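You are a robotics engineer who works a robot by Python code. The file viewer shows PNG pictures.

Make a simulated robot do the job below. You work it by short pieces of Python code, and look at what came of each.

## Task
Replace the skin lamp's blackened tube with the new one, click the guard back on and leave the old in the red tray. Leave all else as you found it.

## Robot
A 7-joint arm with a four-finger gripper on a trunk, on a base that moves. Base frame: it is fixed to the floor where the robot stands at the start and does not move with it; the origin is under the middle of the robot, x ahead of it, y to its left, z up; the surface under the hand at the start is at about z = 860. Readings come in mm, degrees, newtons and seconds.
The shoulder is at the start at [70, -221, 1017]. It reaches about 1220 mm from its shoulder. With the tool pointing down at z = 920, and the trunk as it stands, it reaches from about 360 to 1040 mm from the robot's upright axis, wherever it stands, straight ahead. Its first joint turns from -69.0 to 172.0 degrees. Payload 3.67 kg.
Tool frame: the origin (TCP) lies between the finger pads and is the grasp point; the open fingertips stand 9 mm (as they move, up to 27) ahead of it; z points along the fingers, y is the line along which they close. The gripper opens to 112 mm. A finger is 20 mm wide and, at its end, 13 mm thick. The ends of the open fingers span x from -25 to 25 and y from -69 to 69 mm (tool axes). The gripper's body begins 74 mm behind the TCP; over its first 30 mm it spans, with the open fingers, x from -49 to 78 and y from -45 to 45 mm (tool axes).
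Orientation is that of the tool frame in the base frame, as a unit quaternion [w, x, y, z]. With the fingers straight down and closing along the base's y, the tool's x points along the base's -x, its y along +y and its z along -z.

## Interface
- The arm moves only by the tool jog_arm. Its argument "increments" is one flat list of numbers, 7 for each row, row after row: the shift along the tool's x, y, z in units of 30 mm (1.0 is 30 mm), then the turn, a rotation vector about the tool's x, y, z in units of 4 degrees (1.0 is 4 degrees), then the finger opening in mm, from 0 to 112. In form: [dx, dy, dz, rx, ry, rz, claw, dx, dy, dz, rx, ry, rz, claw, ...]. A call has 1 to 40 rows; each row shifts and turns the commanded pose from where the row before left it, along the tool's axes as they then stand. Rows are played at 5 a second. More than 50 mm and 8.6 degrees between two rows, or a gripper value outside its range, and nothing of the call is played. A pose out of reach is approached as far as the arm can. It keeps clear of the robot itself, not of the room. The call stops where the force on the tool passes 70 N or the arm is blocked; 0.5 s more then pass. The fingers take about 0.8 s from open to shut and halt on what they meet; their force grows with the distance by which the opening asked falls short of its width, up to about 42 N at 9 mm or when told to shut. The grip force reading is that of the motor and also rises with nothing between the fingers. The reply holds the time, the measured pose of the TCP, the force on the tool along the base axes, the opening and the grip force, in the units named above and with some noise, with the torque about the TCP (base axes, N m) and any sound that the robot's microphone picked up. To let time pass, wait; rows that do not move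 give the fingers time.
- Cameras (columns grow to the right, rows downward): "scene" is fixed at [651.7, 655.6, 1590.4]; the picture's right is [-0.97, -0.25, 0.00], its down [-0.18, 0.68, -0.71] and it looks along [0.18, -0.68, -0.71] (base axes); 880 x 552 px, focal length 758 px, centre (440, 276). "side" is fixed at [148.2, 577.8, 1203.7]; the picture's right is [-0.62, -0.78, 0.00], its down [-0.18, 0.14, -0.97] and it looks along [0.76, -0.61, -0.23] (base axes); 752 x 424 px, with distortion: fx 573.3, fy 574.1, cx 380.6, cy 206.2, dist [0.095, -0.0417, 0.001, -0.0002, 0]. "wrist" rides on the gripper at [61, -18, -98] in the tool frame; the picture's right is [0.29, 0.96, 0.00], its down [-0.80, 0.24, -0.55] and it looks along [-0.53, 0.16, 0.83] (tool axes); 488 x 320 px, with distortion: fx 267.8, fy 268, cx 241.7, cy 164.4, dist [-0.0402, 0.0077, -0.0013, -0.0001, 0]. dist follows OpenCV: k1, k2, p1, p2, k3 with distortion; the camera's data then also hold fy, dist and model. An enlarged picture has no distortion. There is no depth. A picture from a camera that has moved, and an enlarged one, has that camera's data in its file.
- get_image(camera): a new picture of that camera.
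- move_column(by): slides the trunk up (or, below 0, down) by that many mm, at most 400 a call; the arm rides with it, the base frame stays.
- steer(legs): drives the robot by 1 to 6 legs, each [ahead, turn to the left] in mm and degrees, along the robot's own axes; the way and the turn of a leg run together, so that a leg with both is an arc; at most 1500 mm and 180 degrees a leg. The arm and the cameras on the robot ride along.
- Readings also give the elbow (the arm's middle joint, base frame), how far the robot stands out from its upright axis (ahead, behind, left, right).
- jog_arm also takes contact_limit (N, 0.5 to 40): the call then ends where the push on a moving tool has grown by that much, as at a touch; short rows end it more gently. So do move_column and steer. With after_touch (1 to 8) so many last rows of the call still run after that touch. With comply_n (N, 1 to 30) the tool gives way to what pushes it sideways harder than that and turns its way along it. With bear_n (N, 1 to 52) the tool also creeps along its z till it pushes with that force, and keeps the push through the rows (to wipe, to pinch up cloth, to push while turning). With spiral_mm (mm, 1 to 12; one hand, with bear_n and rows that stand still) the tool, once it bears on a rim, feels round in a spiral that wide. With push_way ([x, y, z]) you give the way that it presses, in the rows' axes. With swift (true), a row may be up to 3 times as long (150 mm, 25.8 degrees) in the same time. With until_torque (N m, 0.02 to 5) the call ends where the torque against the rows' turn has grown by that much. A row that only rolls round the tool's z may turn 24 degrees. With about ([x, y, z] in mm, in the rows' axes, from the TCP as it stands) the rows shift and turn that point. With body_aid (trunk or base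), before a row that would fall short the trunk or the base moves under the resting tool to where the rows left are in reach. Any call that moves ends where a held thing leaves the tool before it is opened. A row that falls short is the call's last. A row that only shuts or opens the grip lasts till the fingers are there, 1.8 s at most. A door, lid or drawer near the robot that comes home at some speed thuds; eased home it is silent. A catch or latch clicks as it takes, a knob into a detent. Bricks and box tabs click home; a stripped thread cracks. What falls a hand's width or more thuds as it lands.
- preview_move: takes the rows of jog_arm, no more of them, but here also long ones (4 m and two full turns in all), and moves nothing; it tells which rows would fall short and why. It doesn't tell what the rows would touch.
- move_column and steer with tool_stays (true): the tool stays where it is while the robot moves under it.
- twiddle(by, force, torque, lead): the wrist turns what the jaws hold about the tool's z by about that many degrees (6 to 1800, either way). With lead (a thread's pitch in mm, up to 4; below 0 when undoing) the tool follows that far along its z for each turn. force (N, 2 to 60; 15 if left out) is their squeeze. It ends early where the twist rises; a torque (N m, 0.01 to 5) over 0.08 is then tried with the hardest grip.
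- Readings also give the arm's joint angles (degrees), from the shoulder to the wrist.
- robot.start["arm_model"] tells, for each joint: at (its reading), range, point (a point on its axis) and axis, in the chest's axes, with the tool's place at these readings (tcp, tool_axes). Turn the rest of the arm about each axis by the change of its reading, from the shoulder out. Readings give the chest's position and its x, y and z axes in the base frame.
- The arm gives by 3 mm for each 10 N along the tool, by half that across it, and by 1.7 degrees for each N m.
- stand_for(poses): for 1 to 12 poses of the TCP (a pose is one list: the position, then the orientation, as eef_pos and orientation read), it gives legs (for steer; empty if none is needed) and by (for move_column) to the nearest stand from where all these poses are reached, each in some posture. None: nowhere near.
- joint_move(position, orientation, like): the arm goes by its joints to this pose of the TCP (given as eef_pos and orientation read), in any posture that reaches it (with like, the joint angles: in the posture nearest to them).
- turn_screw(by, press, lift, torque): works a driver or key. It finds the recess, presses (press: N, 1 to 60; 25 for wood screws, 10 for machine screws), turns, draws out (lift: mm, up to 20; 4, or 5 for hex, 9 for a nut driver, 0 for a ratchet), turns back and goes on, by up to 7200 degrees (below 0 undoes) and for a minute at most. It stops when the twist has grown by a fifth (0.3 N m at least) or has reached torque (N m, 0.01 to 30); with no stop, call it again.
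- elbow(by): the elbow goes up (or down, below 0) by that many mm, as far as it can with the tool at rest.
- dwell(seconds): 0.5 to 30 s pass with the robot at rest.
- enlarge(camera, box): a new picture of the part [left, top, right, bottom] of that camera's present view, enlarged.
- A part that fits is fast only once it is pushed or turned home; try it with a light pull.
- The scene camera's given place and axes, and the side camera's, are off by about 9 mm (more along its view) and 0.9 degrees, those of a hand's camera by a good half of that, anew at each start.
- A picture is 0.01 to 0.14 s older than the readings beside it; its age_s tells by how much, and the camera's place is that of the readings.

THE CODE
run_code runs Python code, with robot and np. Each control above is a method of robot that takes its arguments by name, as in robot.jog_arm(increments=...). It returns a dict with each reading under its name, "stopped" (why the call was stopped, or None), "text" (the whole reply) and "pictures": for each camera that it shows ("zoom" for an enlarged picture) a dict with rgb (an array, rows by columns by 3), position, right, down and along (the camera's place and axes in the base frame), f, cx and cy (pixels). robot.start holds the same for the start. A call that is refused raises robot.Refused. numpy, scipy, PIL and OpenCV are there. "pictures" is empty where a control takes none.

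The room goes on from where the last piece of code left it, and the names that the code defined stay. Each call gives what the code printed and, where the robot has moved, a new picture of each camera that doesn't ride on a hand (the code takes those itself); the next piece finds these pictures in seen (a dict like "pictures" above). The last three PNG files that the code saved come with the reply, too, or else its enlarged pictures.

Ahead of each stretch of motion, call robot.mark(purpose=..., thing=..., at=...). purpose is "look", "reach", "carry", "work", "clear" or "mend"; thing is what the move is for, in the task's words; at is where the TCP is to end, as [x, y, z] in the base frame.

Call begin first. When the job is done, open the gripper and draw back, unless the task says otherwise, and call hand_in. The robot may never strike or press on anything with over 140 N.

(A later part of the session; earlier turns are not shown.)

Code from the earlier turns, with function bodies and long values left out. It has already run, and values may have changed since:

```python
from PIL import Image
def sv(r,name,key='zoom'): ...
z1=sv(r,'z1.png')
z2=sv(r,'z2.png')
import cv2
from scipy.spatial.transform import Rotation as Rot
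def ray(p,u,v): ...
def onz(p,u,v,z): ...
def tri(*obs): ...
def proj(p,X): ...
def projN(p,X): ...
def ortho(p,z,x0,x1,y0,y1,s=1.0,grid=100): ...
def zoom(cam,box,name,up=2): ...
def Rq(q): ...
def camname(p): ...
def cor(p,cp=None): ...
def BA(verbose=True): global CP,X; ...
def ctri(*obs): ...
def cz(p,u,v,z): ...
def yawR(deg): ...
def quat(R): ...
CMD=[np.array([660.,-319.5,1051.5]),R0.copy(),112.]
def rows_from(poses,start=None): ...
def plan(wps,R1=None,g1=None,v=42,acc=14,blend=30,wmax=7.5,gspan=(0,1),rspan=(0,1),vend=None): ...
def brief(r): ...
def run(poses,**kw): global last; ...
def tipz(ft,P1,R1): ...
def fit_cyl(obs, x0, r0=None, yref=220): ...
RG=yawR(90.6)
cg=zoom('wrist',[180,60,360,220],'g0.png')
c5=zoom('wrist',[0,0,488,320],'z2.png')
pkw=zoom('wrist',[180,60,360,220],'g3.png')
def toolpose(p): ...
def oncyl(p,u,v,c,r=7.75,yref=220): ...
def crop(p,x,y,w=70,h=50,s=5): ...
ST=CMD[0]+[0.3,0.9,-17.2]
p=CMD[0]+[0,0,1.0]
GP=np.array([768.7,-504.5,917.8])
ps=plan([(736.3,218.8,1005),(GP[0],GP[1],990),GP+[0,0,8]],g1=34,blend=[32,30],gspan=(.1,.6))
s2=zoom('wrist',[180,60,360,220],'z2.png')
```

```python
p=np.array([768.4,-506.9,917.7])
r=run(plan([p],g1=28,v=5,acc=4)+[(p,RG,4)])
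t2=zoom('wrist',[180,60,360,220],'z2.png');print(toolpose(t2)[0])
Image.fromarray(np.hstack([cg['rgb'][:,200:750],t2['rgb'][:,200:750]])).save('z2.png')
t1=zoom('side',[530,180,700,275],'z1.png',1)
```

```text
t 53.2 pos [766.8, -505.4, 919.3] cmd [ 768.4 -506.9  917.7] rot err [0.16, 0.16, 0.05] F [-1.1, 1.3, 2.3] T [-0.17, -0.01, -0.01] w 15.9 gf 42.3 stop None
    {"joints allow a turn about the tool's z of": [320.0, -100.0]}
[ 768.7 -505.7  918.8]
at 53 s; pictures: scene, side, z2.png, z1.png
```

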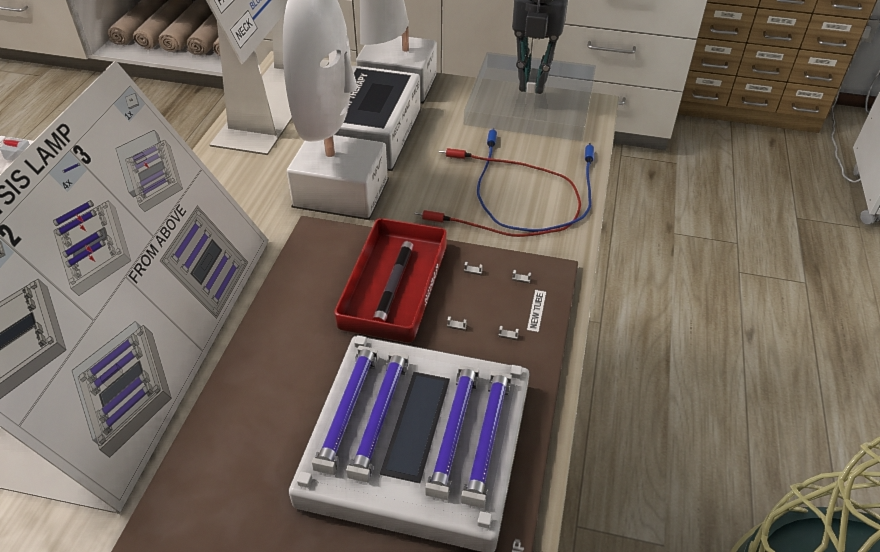

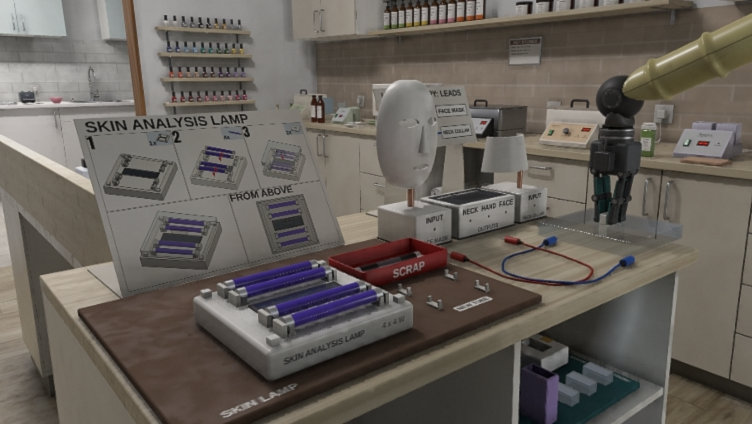

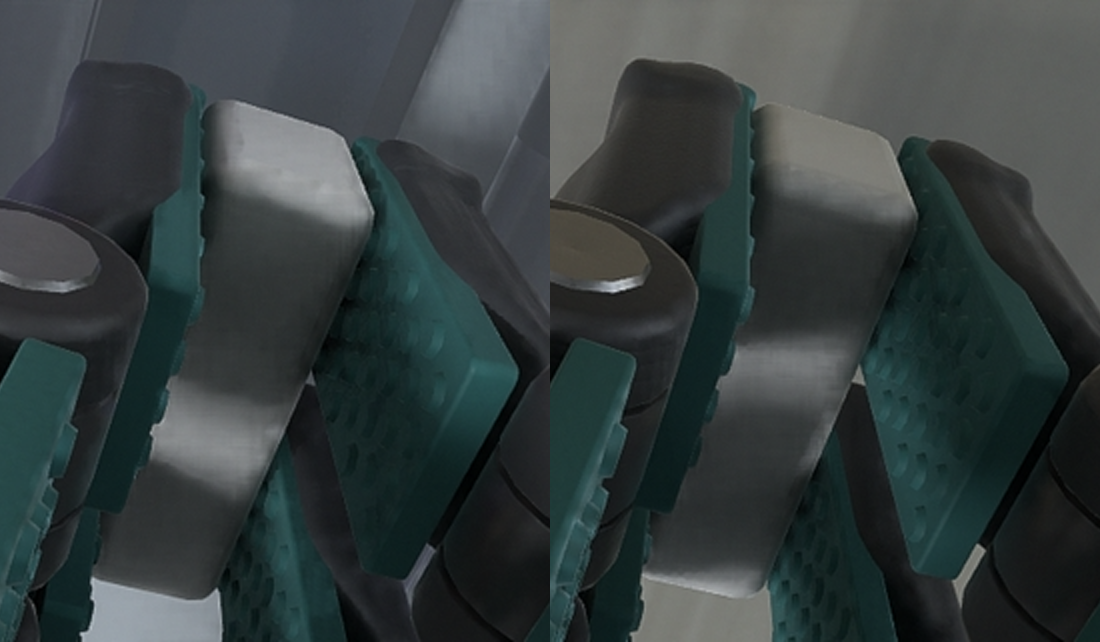

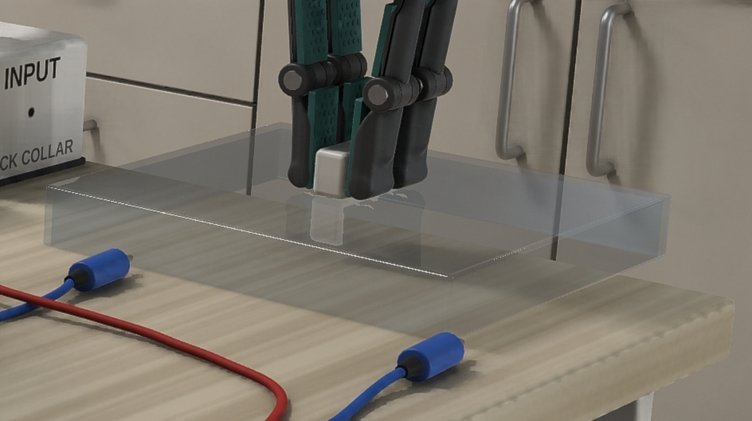

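```python
CMD[0]=np.array([768.3,-506.0,917.8])
GS=np.array([775.8,217.2,966.3])
robot.mark(purpose='carry',thing='the guard',at=(GS+[0,0,18]).tolist())
ps=plan([(768.3,-506,1005),(GS[0],GS[1],1028),GS+[0,0,18]],blend=[45,20]);print(len(ps),[p[0] for p in ps[:4]],[p[0] for p in ps[-5:]])
r=run(ps)
u1=zoom('side',[180,200,430,390],'z1.png',1)
u2=zoom('wrist',[0,0,488,320],'z2.png');print(toolpose(u2)[0],toolpose(c5)[0])
u3=zoom('scene',[270,310,550,552],'z3.png',1)
```

```text
23 [array([ 768.3, -506. ,  926. ]), array([ 768.3, -506. ,  947.8]), array([ 768.4, -500.5,  982.2]), array([ 768.7, -467. , 1003.6])] [array([ 775.1,  145.3, 1025.7]), array([ 775.5,  186.1, 1027. ]), array([ 775.8,  215.1, 1014.1]), array([775.8, 217.2, 992.5]), array([775.8, 217.2, 984.3])]
t 58.3 pos [773.9, 217.6, 986.5] cmd [775.8 217.2 984.3] rot err [-0.0, 0.16, 0.05] F [-0.4, 0.1, -2.6] T [0.03, 0.02, 0.0] w 15.9 gf 42.1 stop None
    {"joints allow a turn about the tool's z of": [30.0, -150.0]}
[773.  216.9 985.6] [776.1 217.3 982.7]
at 58 s; pictures: scene, side, z1.png, z2.png, z3.png
```

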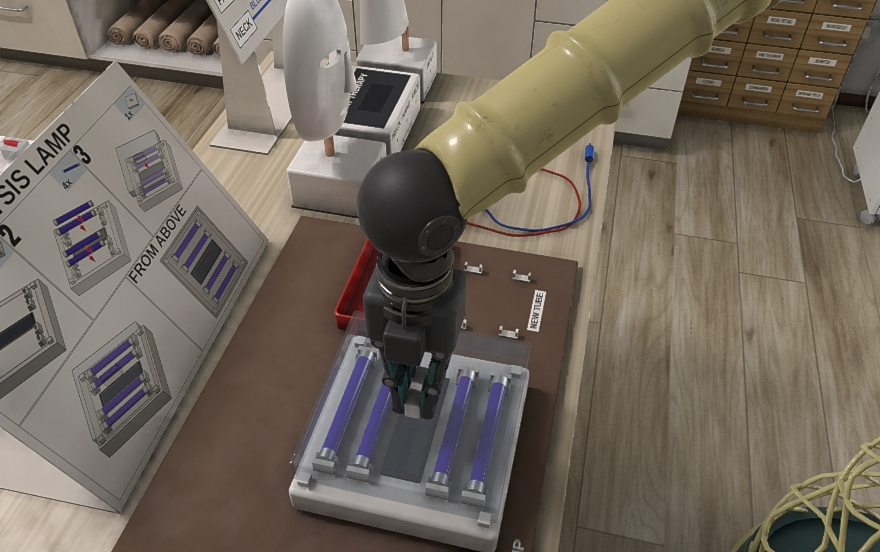

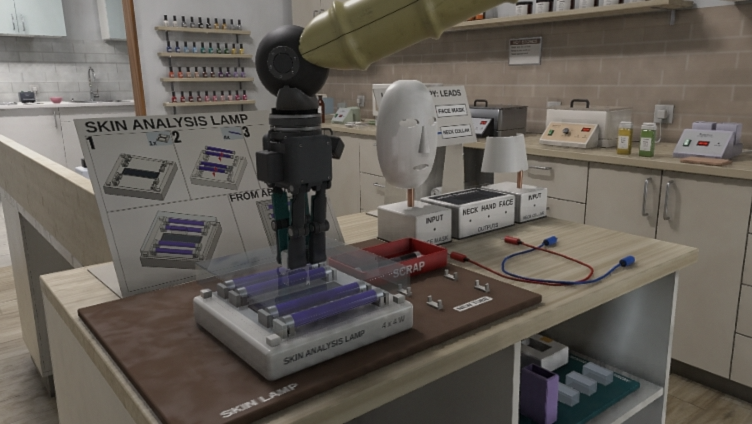

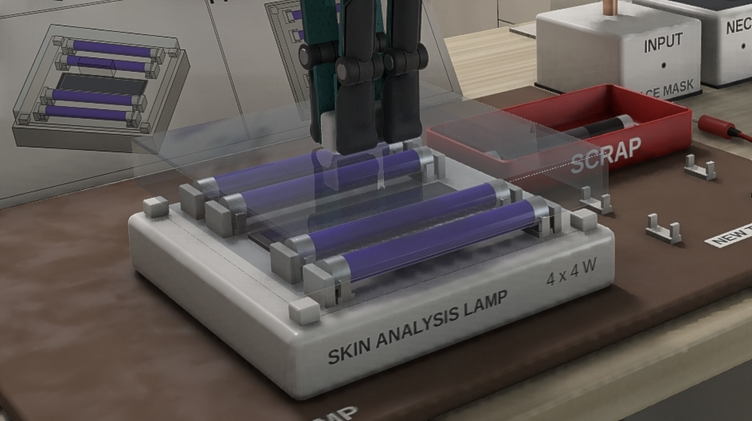

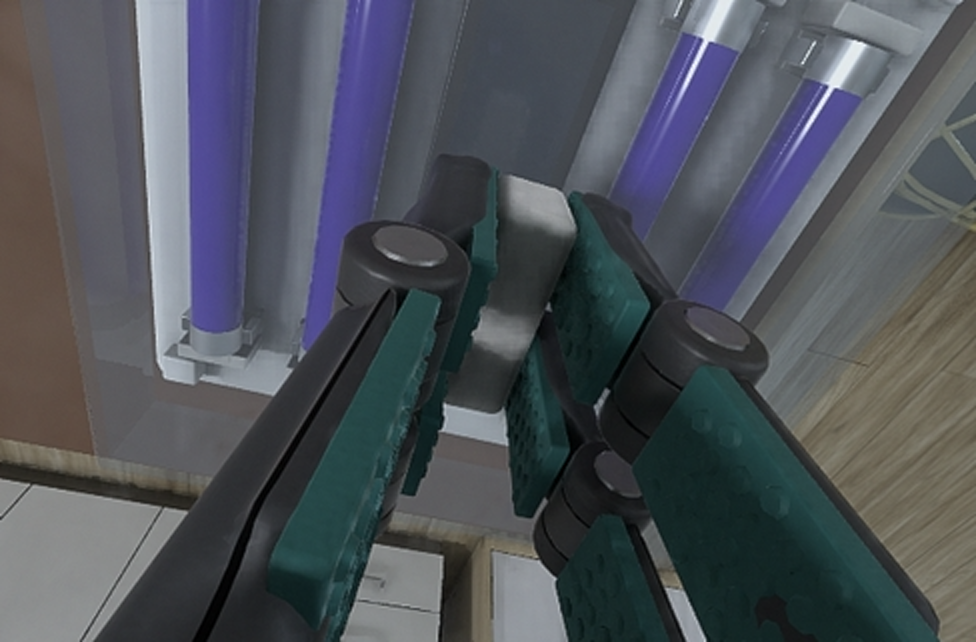

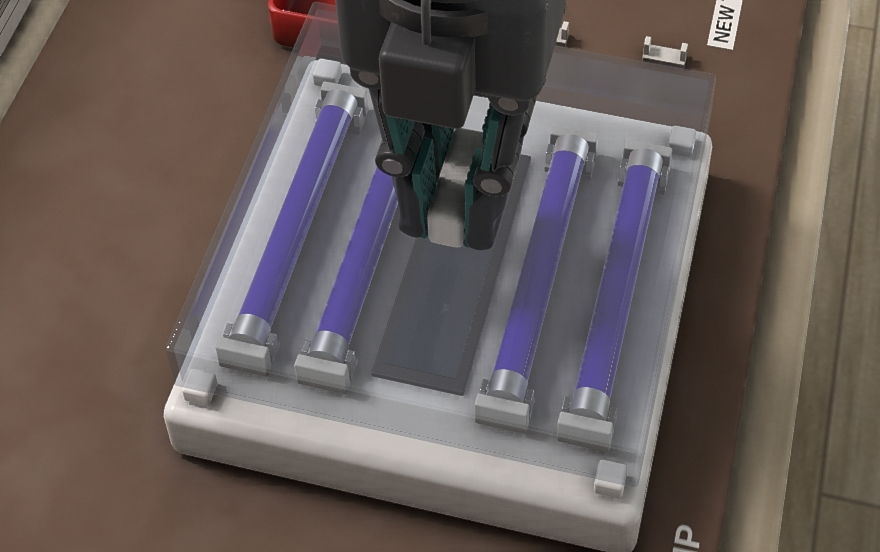

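```python
v6=zoom('scene',[390,430,540,540],'z1.png',1)
v7=zoom('scene',[440,325,590,420],'z2.png',1)
v2=zoom('side',[180,230,430,390],'g8.png',1)
def enh(a):
    a=a.astype(float);lo,hi=np.percentile(a,1),np.percentile(a,99);return np.clip((a-lo)/(hi-lo)*255,0,255).astype('u1')
Rz=Rot.from_euler('z',0.65,degrees=True).as_matrix()
def corners(c): return [np.array(c)+Rz@np.array([sx*99.6,sy*99.6,z]) for sx,sy in[(-1,1),(-1,-1),(1,1),(1,-1)] for z in(0,29.5)]
def sheet(p,c,hw=32,hh=52,s=4):
    out=[];C=corners(c);im=cv2.copyMakeBorder(p['rgb'],80,80,80,80,cv2.BORDER_REPLICATE)
    for i in range(4):
        a,b=proj(cor(p),C[2*i])+80,proj(cor(p),C[2*i+1])+80;m=((a+b)/2).round().astype(int)
        t=cv2.resize(enh(im[m[1]-hh:m[1]+hh,m[0]-hw:m[0]+hw]),None,fx=s,fy=s,interpolation=cv2.INTER_CUBIC)
        for q in(a,b):
            q=(q-m+[hw,hh]+.5)*s-.5;cv2.circle(t,(int(round(q[0])),int(round(q[1]))),2,(255,255,0),-1)
        out.append(t)
    return np.hstack(out)
c0=np.array([776.0,218.4,907.2]);dd=np.array([-2.7,0.2,19.0])
Image.fromarray(np.vstack([sheet(z1,c0),sheet(u3,c0+dd)])).save('z2.png')
Image.fromarray(np.vstack([sheet(z2,c0),sheet(v2,c0+dd)])).save('z3.png')
```

```text
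at 58 s; pictures: g8.png, z2.png, z3.png
```

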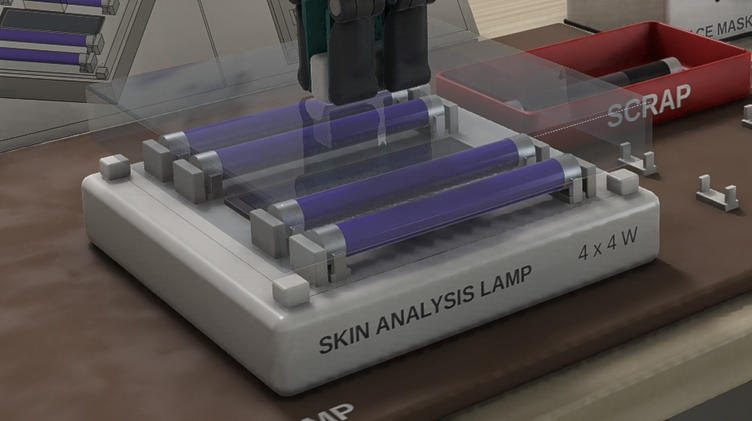

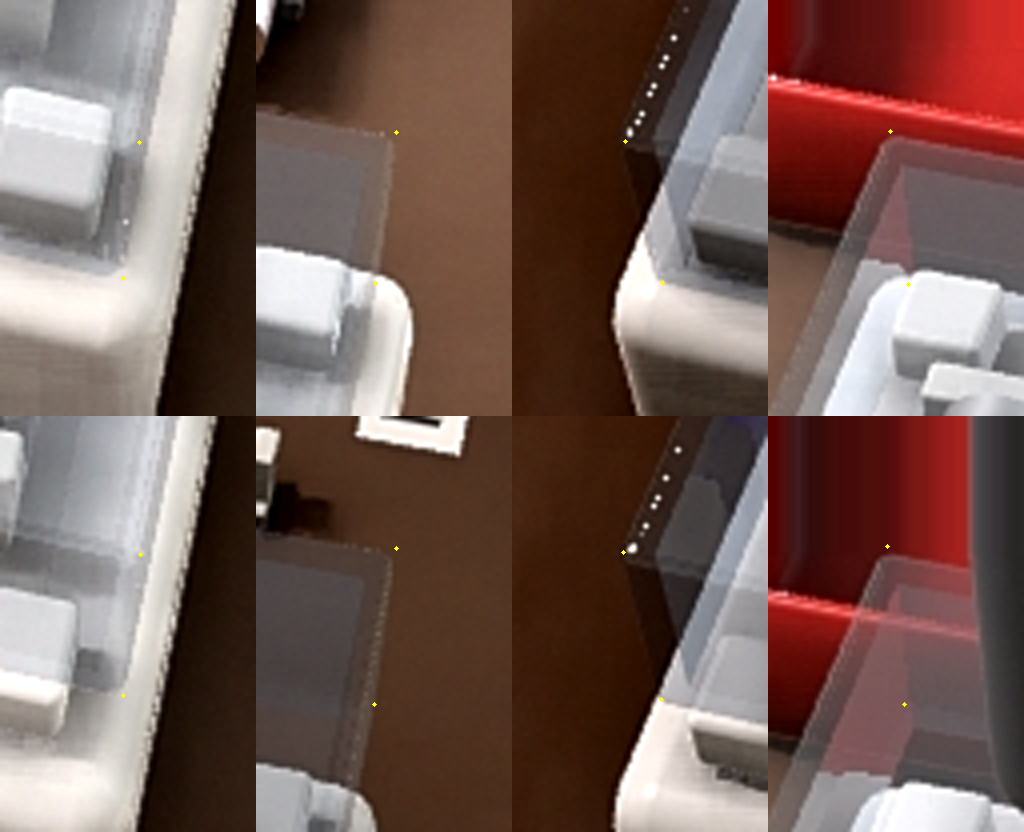

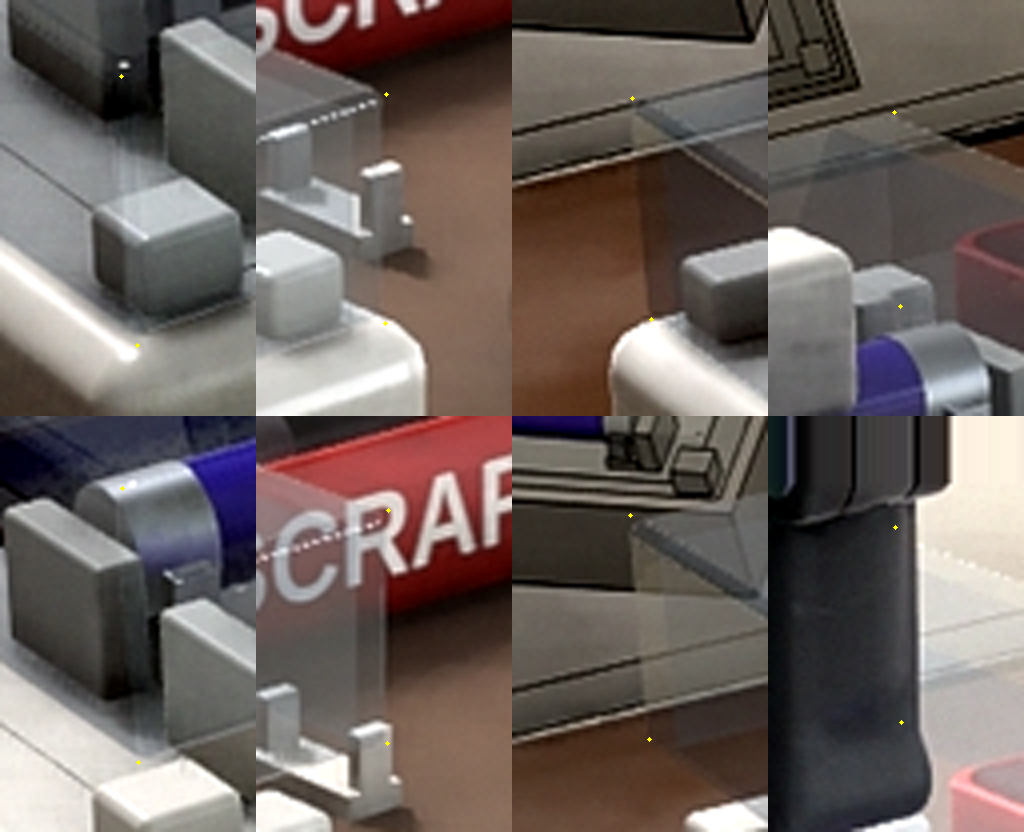

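```python
GS=CMD[0]+[2.9,0,-18.5]
robot.mark(purpose='carry',thing='the guard',at=(GS+[0,0,11]).tolist())
r=run([(GS+[-1.4,0,16.5],RG,4),(GS+[0,0,13.5],RG,4),(GS+[0,0,11],RG,4)])
u2=zoom('wrist',[0,0,488,320],'g9.png');print(toolpose(u2)[0])
u3=zoom('scene',[270,310,550,552],'z1.png',1)
v2=zoom('side',[180,230,430,390],'g8.png',1)
dd=np.array([0,0,11.])
Image.fromarray(np.vstack([sheet(z1,c0),sheet(u3,c0+dd)])).save('z2.png')
Image.fromarray(np.vstack([sheet(z2,c0),sheet(v2,c0+dd)])).save('z3.png')
```

```text
t 59.2 pos [778.3, 217.5, 978.5] cmd [778.7 217.2 976.8] rot err [-0.0, 0.16, 0.05] F [-0.3, 0.2, -2.1] T [-0.04, 0.02, -0.02] w 15.9 gf 41.4 stop None
    {"joints allow a turn about the tool's z of": [30.0, -150.0]}
[777.2 218.8 978. ]
at 59 s; pictures: scene, side, g8.png, z2.png, z3.png
```

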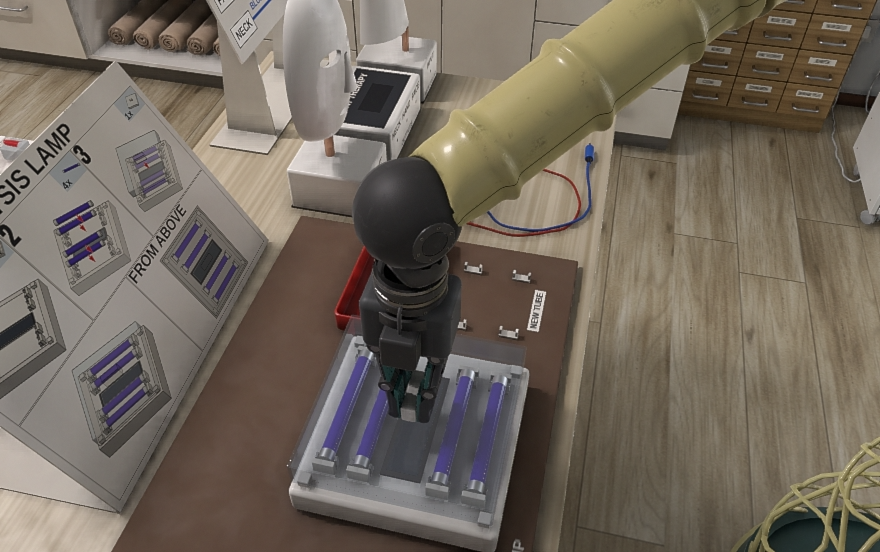

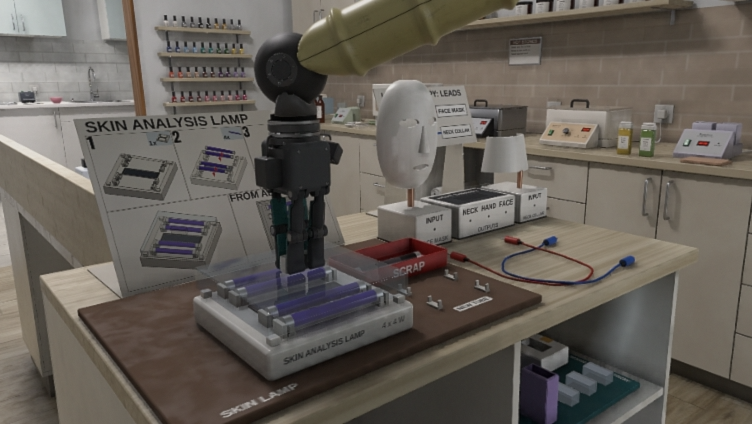

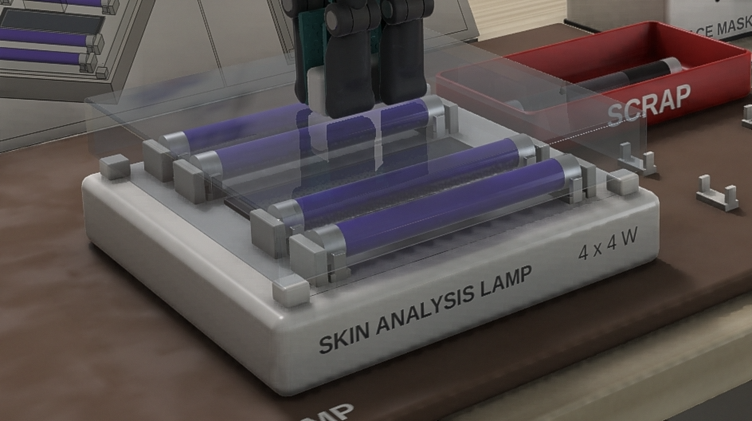

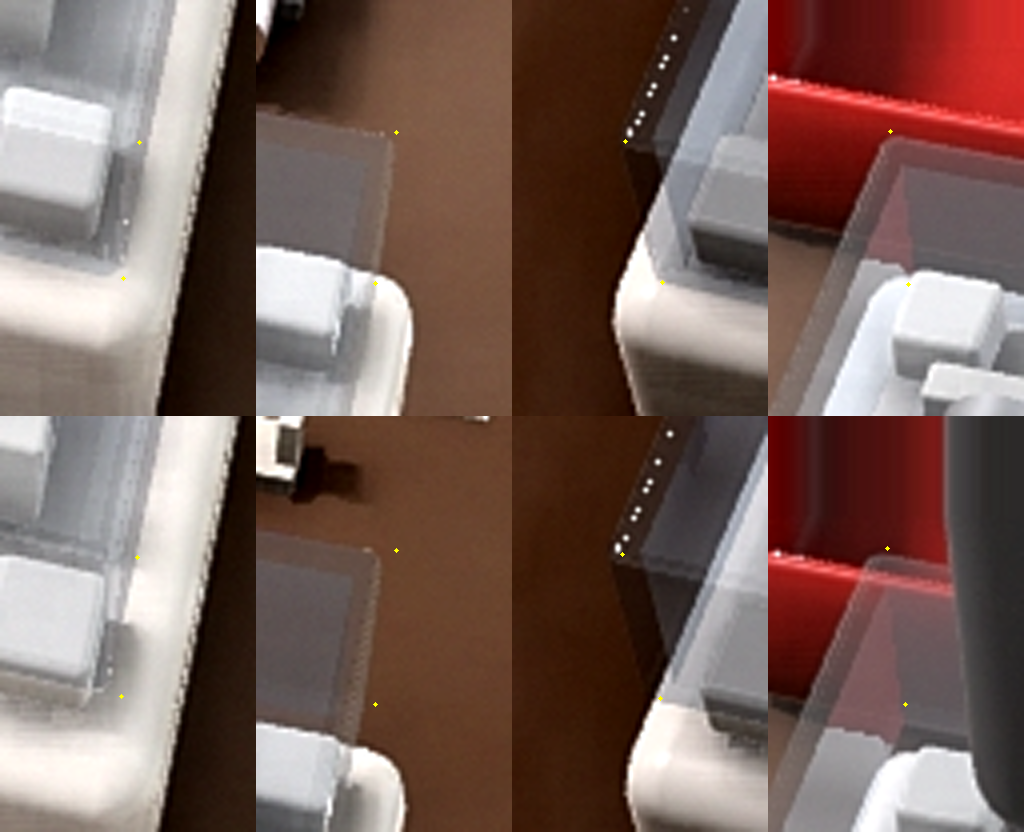

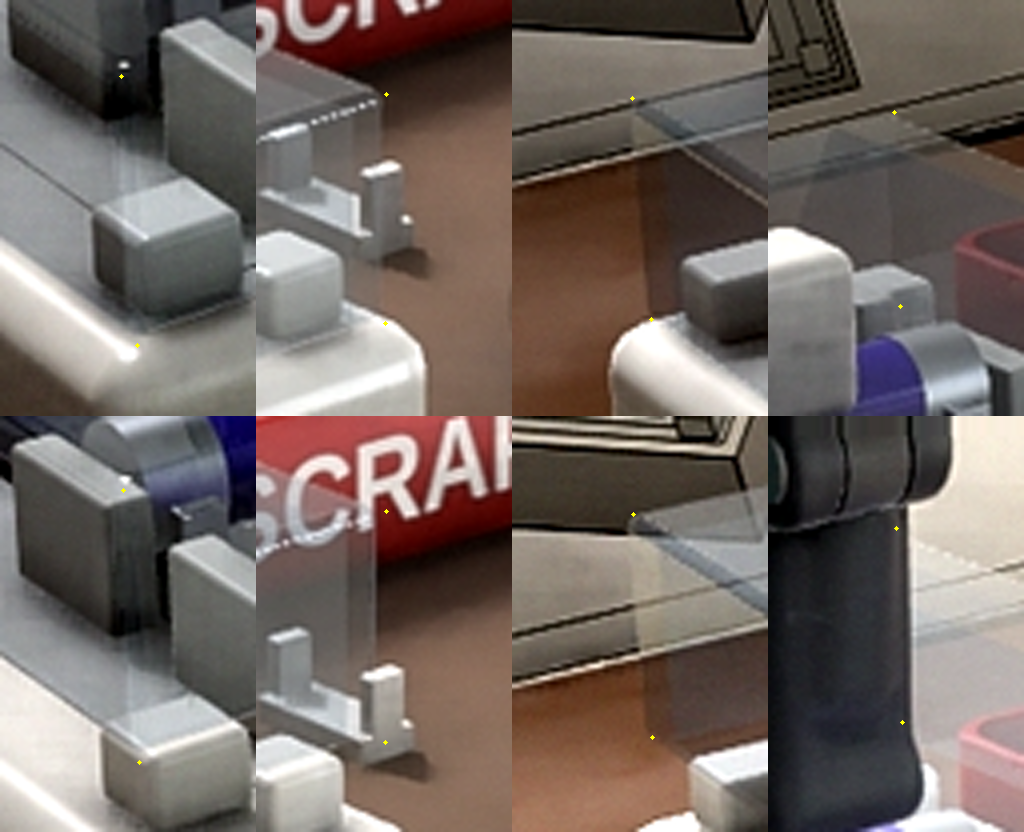

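```python
GS=CMD[0]+[-1.2,0,-10.6]
robot.mark(purpose='work',thing='the guard',at=[775.9,217.5,966.5])
r=run([(GS+[0,0,dz],RG,4) for dz in(10,8.5,7,5.5,4,2.5,1,0,-1,-2,-3)],contact_limit=5)
u2=zoom('wrist',[0,0,488,320],'g9.png');print(toolpose(u2)[0])
u3=zoom('scene',[270,310,550,552],'z1.png',1)
v2=zoom('side',[180,230,430,390],'g8.png',1)
dd=np.array([0,0,0.])
Image.fromarray(np.vstack([sheet(z1,c0),sheet(u3,c0+dd)])).save('z2.png')
Image.fromarray(np.vstack([sheet(z2,c0),sheet(v2,c0+dd)])).save('z3.png')
```

```text
t 61.4 pos [777.6, 217.5, 967.8] cmd [777.6 217.5 967.8] rot err [0.0, 0.0, 0.0] F [-3.0, -0.4, -1.3] T [0.04, 0.06, -0.05] w 15.9 gf 42.0 stop stopped in row 8: the force on the tool changed by as much as was asked; the commanded pose now lies on the row's line, as far along as the tool got
    {"joints allow a turn about the tool's z of": [30.0, -150.0], 'stopped in row 8': "the force on the tool changed by as much as was asked; the commanded pose now lies on the row's line, as far along as the tool got"}
[777.  217.3 968.8]
at 61 s; pictures: scene, side, g8.png, z2.png, z3.png
```

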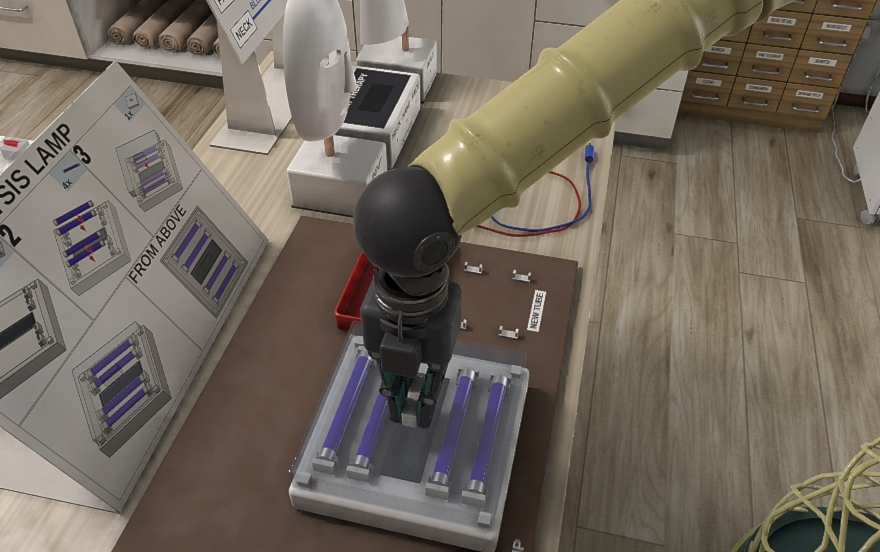

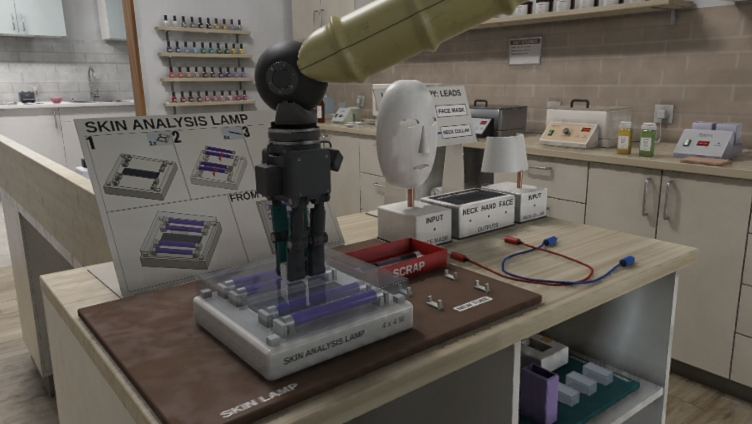

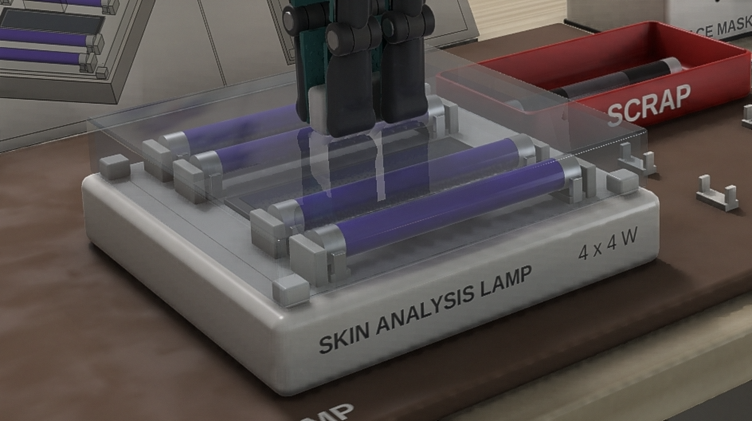

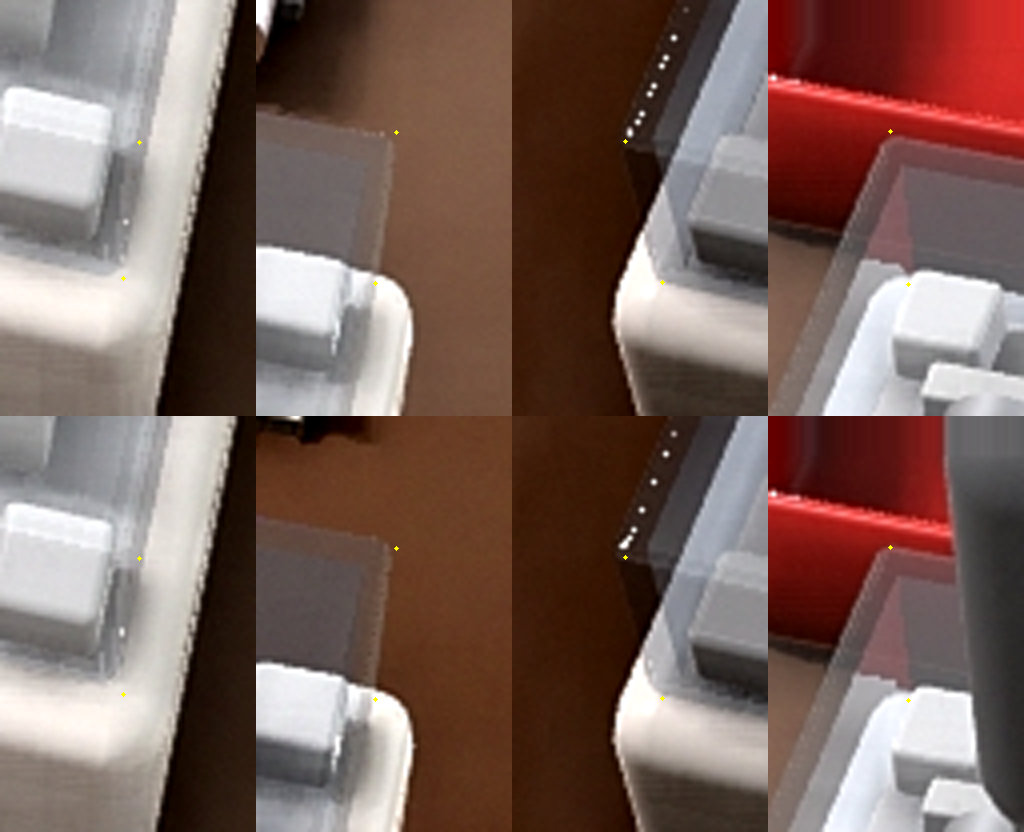

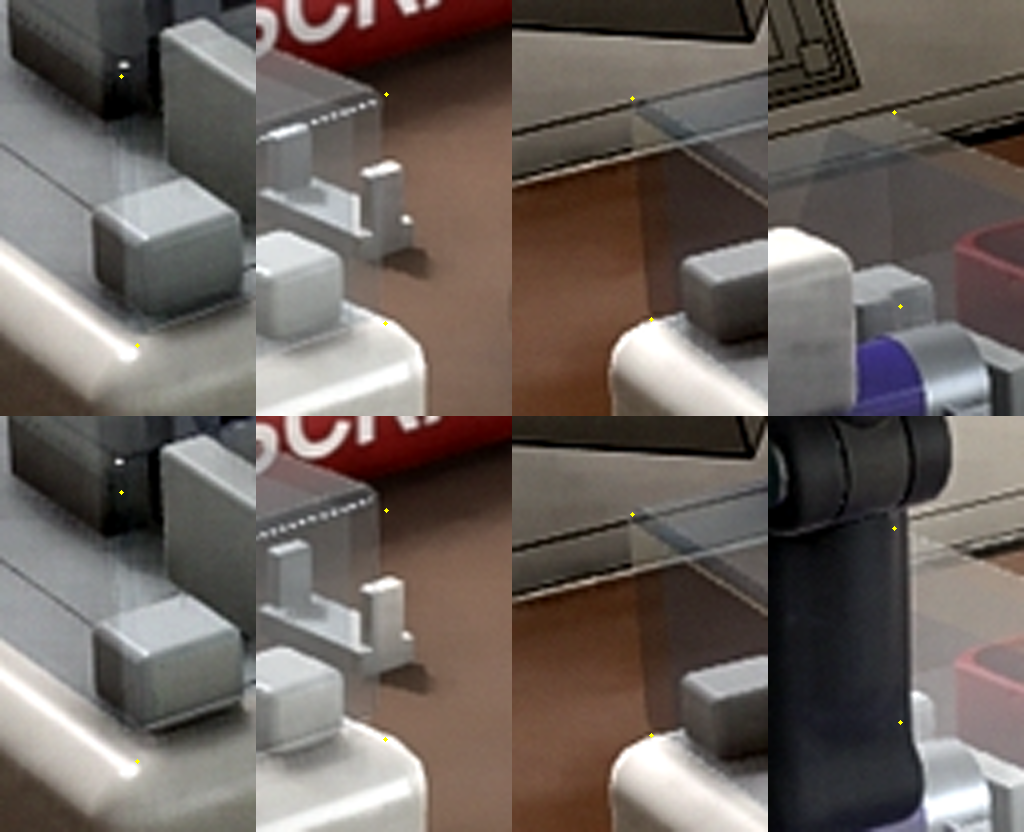

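```python
CMD[1]=RG
p=CMD[0]+[-0.9,0,0]
robot.mark(purpose='work',thing='the guard',at=[776.3,217.5,966.3])
r=run([(p+[0,0,-dz],RG,4) for dz in np.arange(1.4,14,1.4)],contact_limit=24);print(r.get('heard'))
u2=zoom('wrist',[0,0,488,320],'g9.png');print(toolpose(u2)[0])
u3=zoom('scene',[270,310,550,552],'z1.png',1)
v2=zoom('side',[180,230,430,390],'g8.png',1)
Image.fromarray(np.vstack([sheet(z1,c0),sheet(u3,c0)])).save('z2.png')
Image.fromarray(np.vstack([sheet(z2,c0),sheet(v2,c0)])).save('z3.png')
```

```text
t 63.4 pos [775.8, 218.8, 966.9] cmd [776.7 217.5 955.2] rot err [0.32, -0.16, -0.03] F [-1.4, 3.6, 18.5] T [-0.58, 0.1, -0.17] w 15.9 gf 40.8 stop None
    {"joints allow a turn about the tool's z of": [30.0, -150.0], 'heard': 'snap'}
snap
[775.6 217.7 968. ]
at 63 s; pictures: scene, side, g8.png, z2.png, z3.png
```

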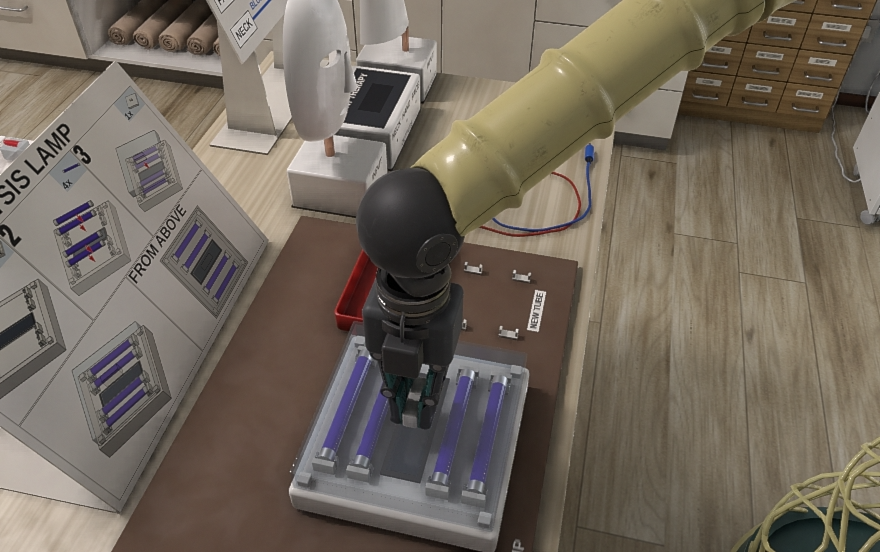

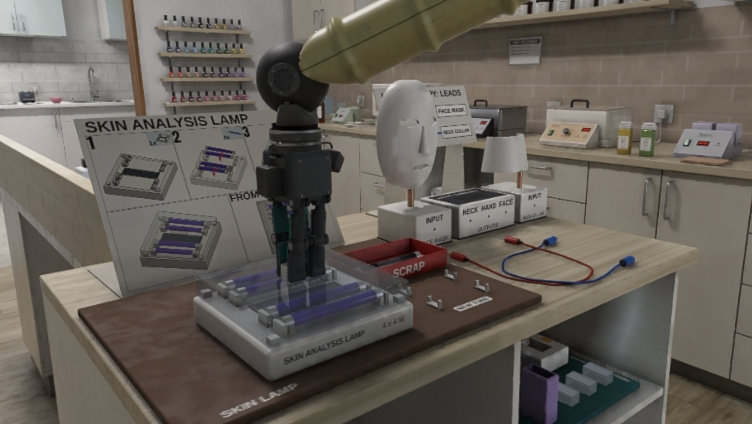

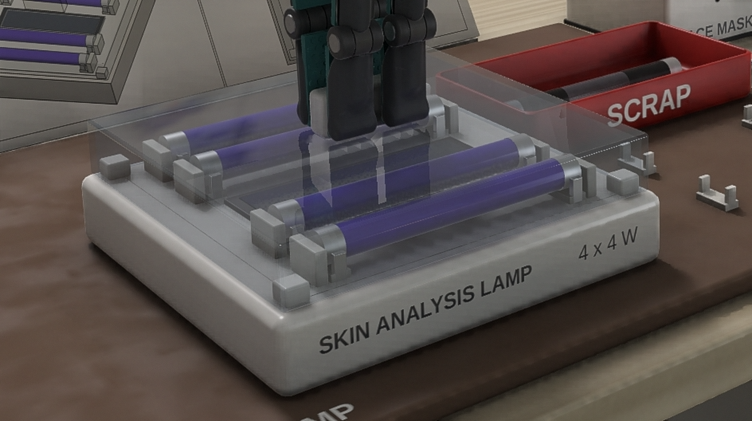

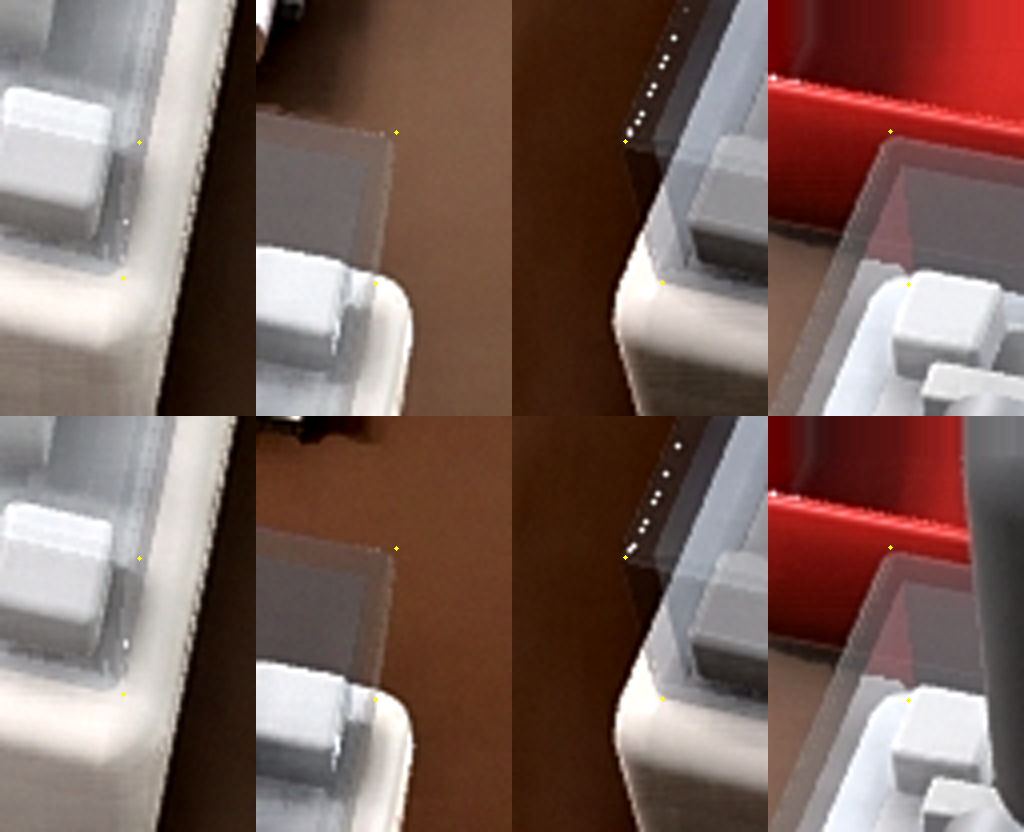

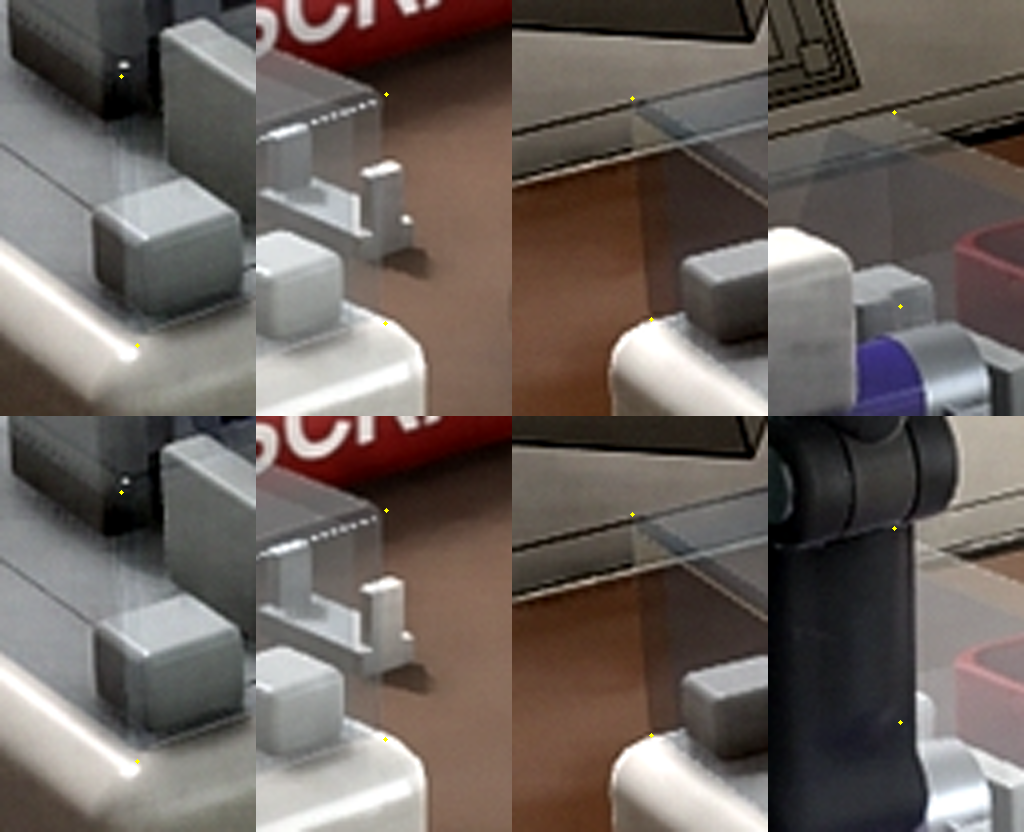

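```python
robot.mark(purpose='work',thing='the guard',at=[776,217.8,969])
p=CMD[0].copy()
r=run([(p+[0,0,dz],RG,4) for dz in(3,6,7.5,7.5,7.5)])
for i in range(3):
    fz=r['mean force'][2]
    if fz<-4.2 or r.get('heard'): break
    d=float(np.clip((fz+5.5)/2.3,.8,5));p=CMD[0].copy()
    r=run([(p+[0,0,d*k],RG,4) for k in(.6,1,1,1)])
v2=zoom('side',[180,230,430,390],'g8.png',1)
Image.fromarray(np.vstack([sheet(z2,c0),sheet(v2,c0)])).save('z3.png')
```

```text
t 64.5 pos [775.8, 218.7, 966.9] cmd [776.7 217.5 962.7] rot err [0.32, -0.16, -0.03] F [1.0, 2.3, 2.9] T [-0.22, 0.12, -0.18] w 15.9 gf 41.4 stop None
    {'mean force': [1.31, 4.03, 2.18], "joints allow a turn about the tool's z of": [30.0, -150.0]}
t 65.4 pos [775.8, 218.7, 966.9] cmd [776.7 217.5 966. ] rot err [0.32, -0.16, -0.03] F [2.3, 5.0, -4.3] T [0.36, -0.24, 0.06] w 15.9 gf 42.1 stop None
    {'mean force': [2.16, 3.99, -2.52], "joints allow a turn about the tool's z of": [30.0, -150.0]}
t 66.3 pos [775.8, 218.7, 966.9] cmd [776.7 217.5 967.3] rot err [0.32, 0.0, -0.03] F [-0.8, 2.3, -4.0] T [-0.07, -0.04, -0.21] w 15.9 gf 41.5 stop None
    {'mean force': [-1.25, 3.11, -3.83], "joints allow a turn about the tool's z of": [30.0, -150.0]}
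t 67.6 pos [776.4, 217.8, 969.5] cmd [776.7 217.5 968.1] rot err [-0.0, 0.16, 0.05] F [0.2, -0.6, -1.7] T [0.0, 0.02, 0.04] w 15.9 gf 42.0 stop None
    {'mean force': [-1.14, 0.31, -4.46], "joints allow a turn about the tool's z of": [30.0, -150.0], 'heard': 'pop'}
at 68 s; pictures: scene, side, g8.png, z3.png
```

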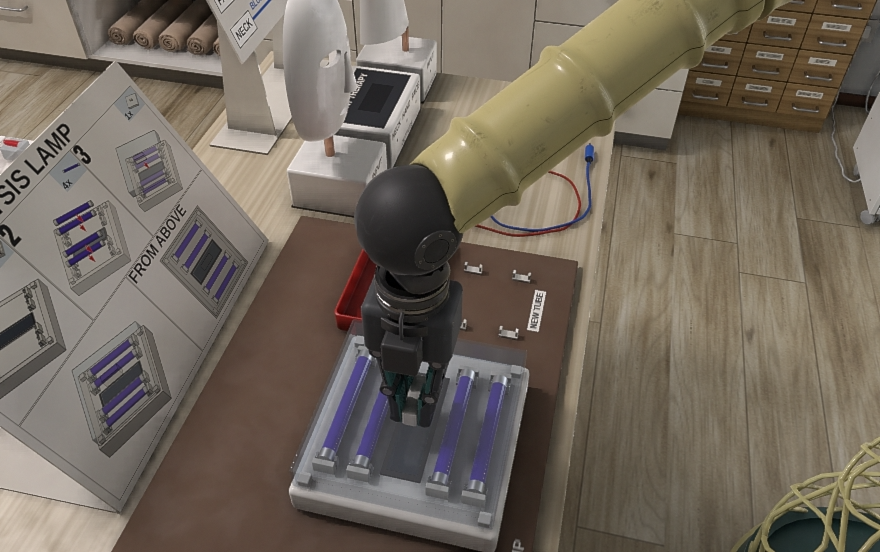

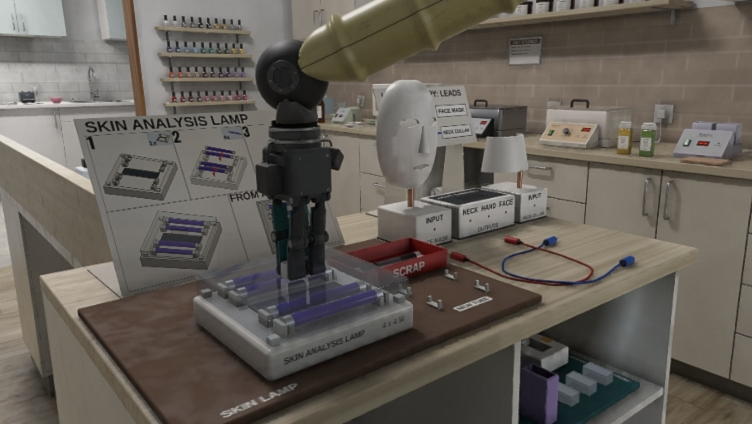

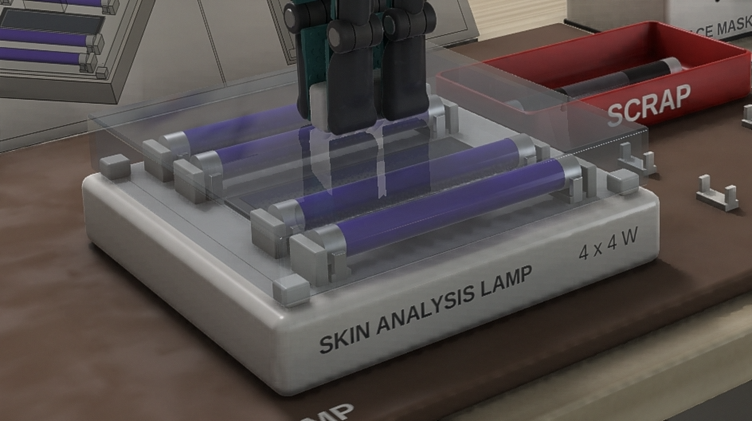

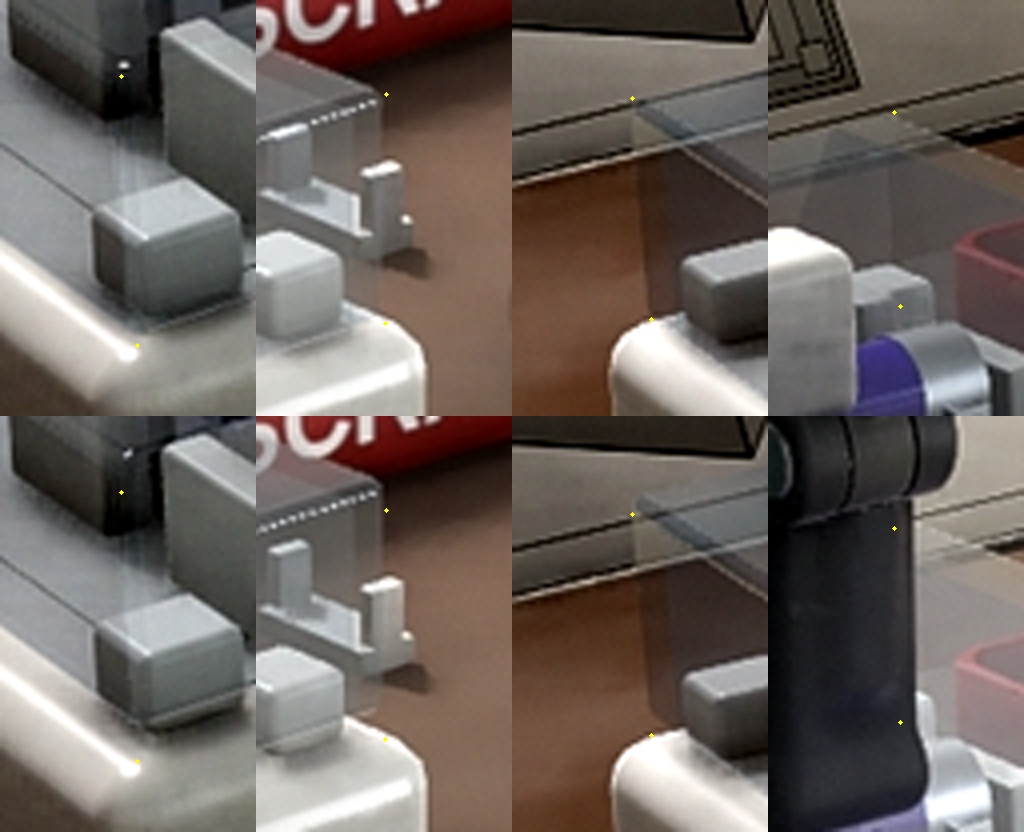

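```python
p=CMD[0].copy()
robot.mark(purpose='mend',thing='the guard',at=[776.1,218.2,983])
r=run(plan([p+[-0.2,0.5,13.5]],v=5,acc=4))
u2=zoom('wrist',[0,0,488,320],'g9.png');print(toolpose(u2)[0])
u3=zoom('scene',[270,310,550,552],'z1.png',1)
v2=zoom('side',[180,230,430,390],'g8.png',1)
dd=np.array([0,0,16.])
Image.fromarray(np.vstack([sheet(z1,c0),sheet(u3,c0+dd)])).save('z2.png')
Image.fromarray(np.vstack([sheet(z2,c0),sheet(v2,c0+dd)])).save('z3.png')
```

```text
t 68.6 pos [777.7, 216.9, 983.0] cmd [776.5 218.  981.6] rot err [0.08, 0.08, 0.05] F [-0.1, 0.5, -1.7] T [-0.04, 0.02, 0.04] w 15.9 gf 42.0 stop None
    {"joints allow a turn about the tool's z of": [30.0, -150.0]}
[776.4 216.  983. ]
at 69 s; pictures: scene, side, g8.png, z2.png, z3.png
```

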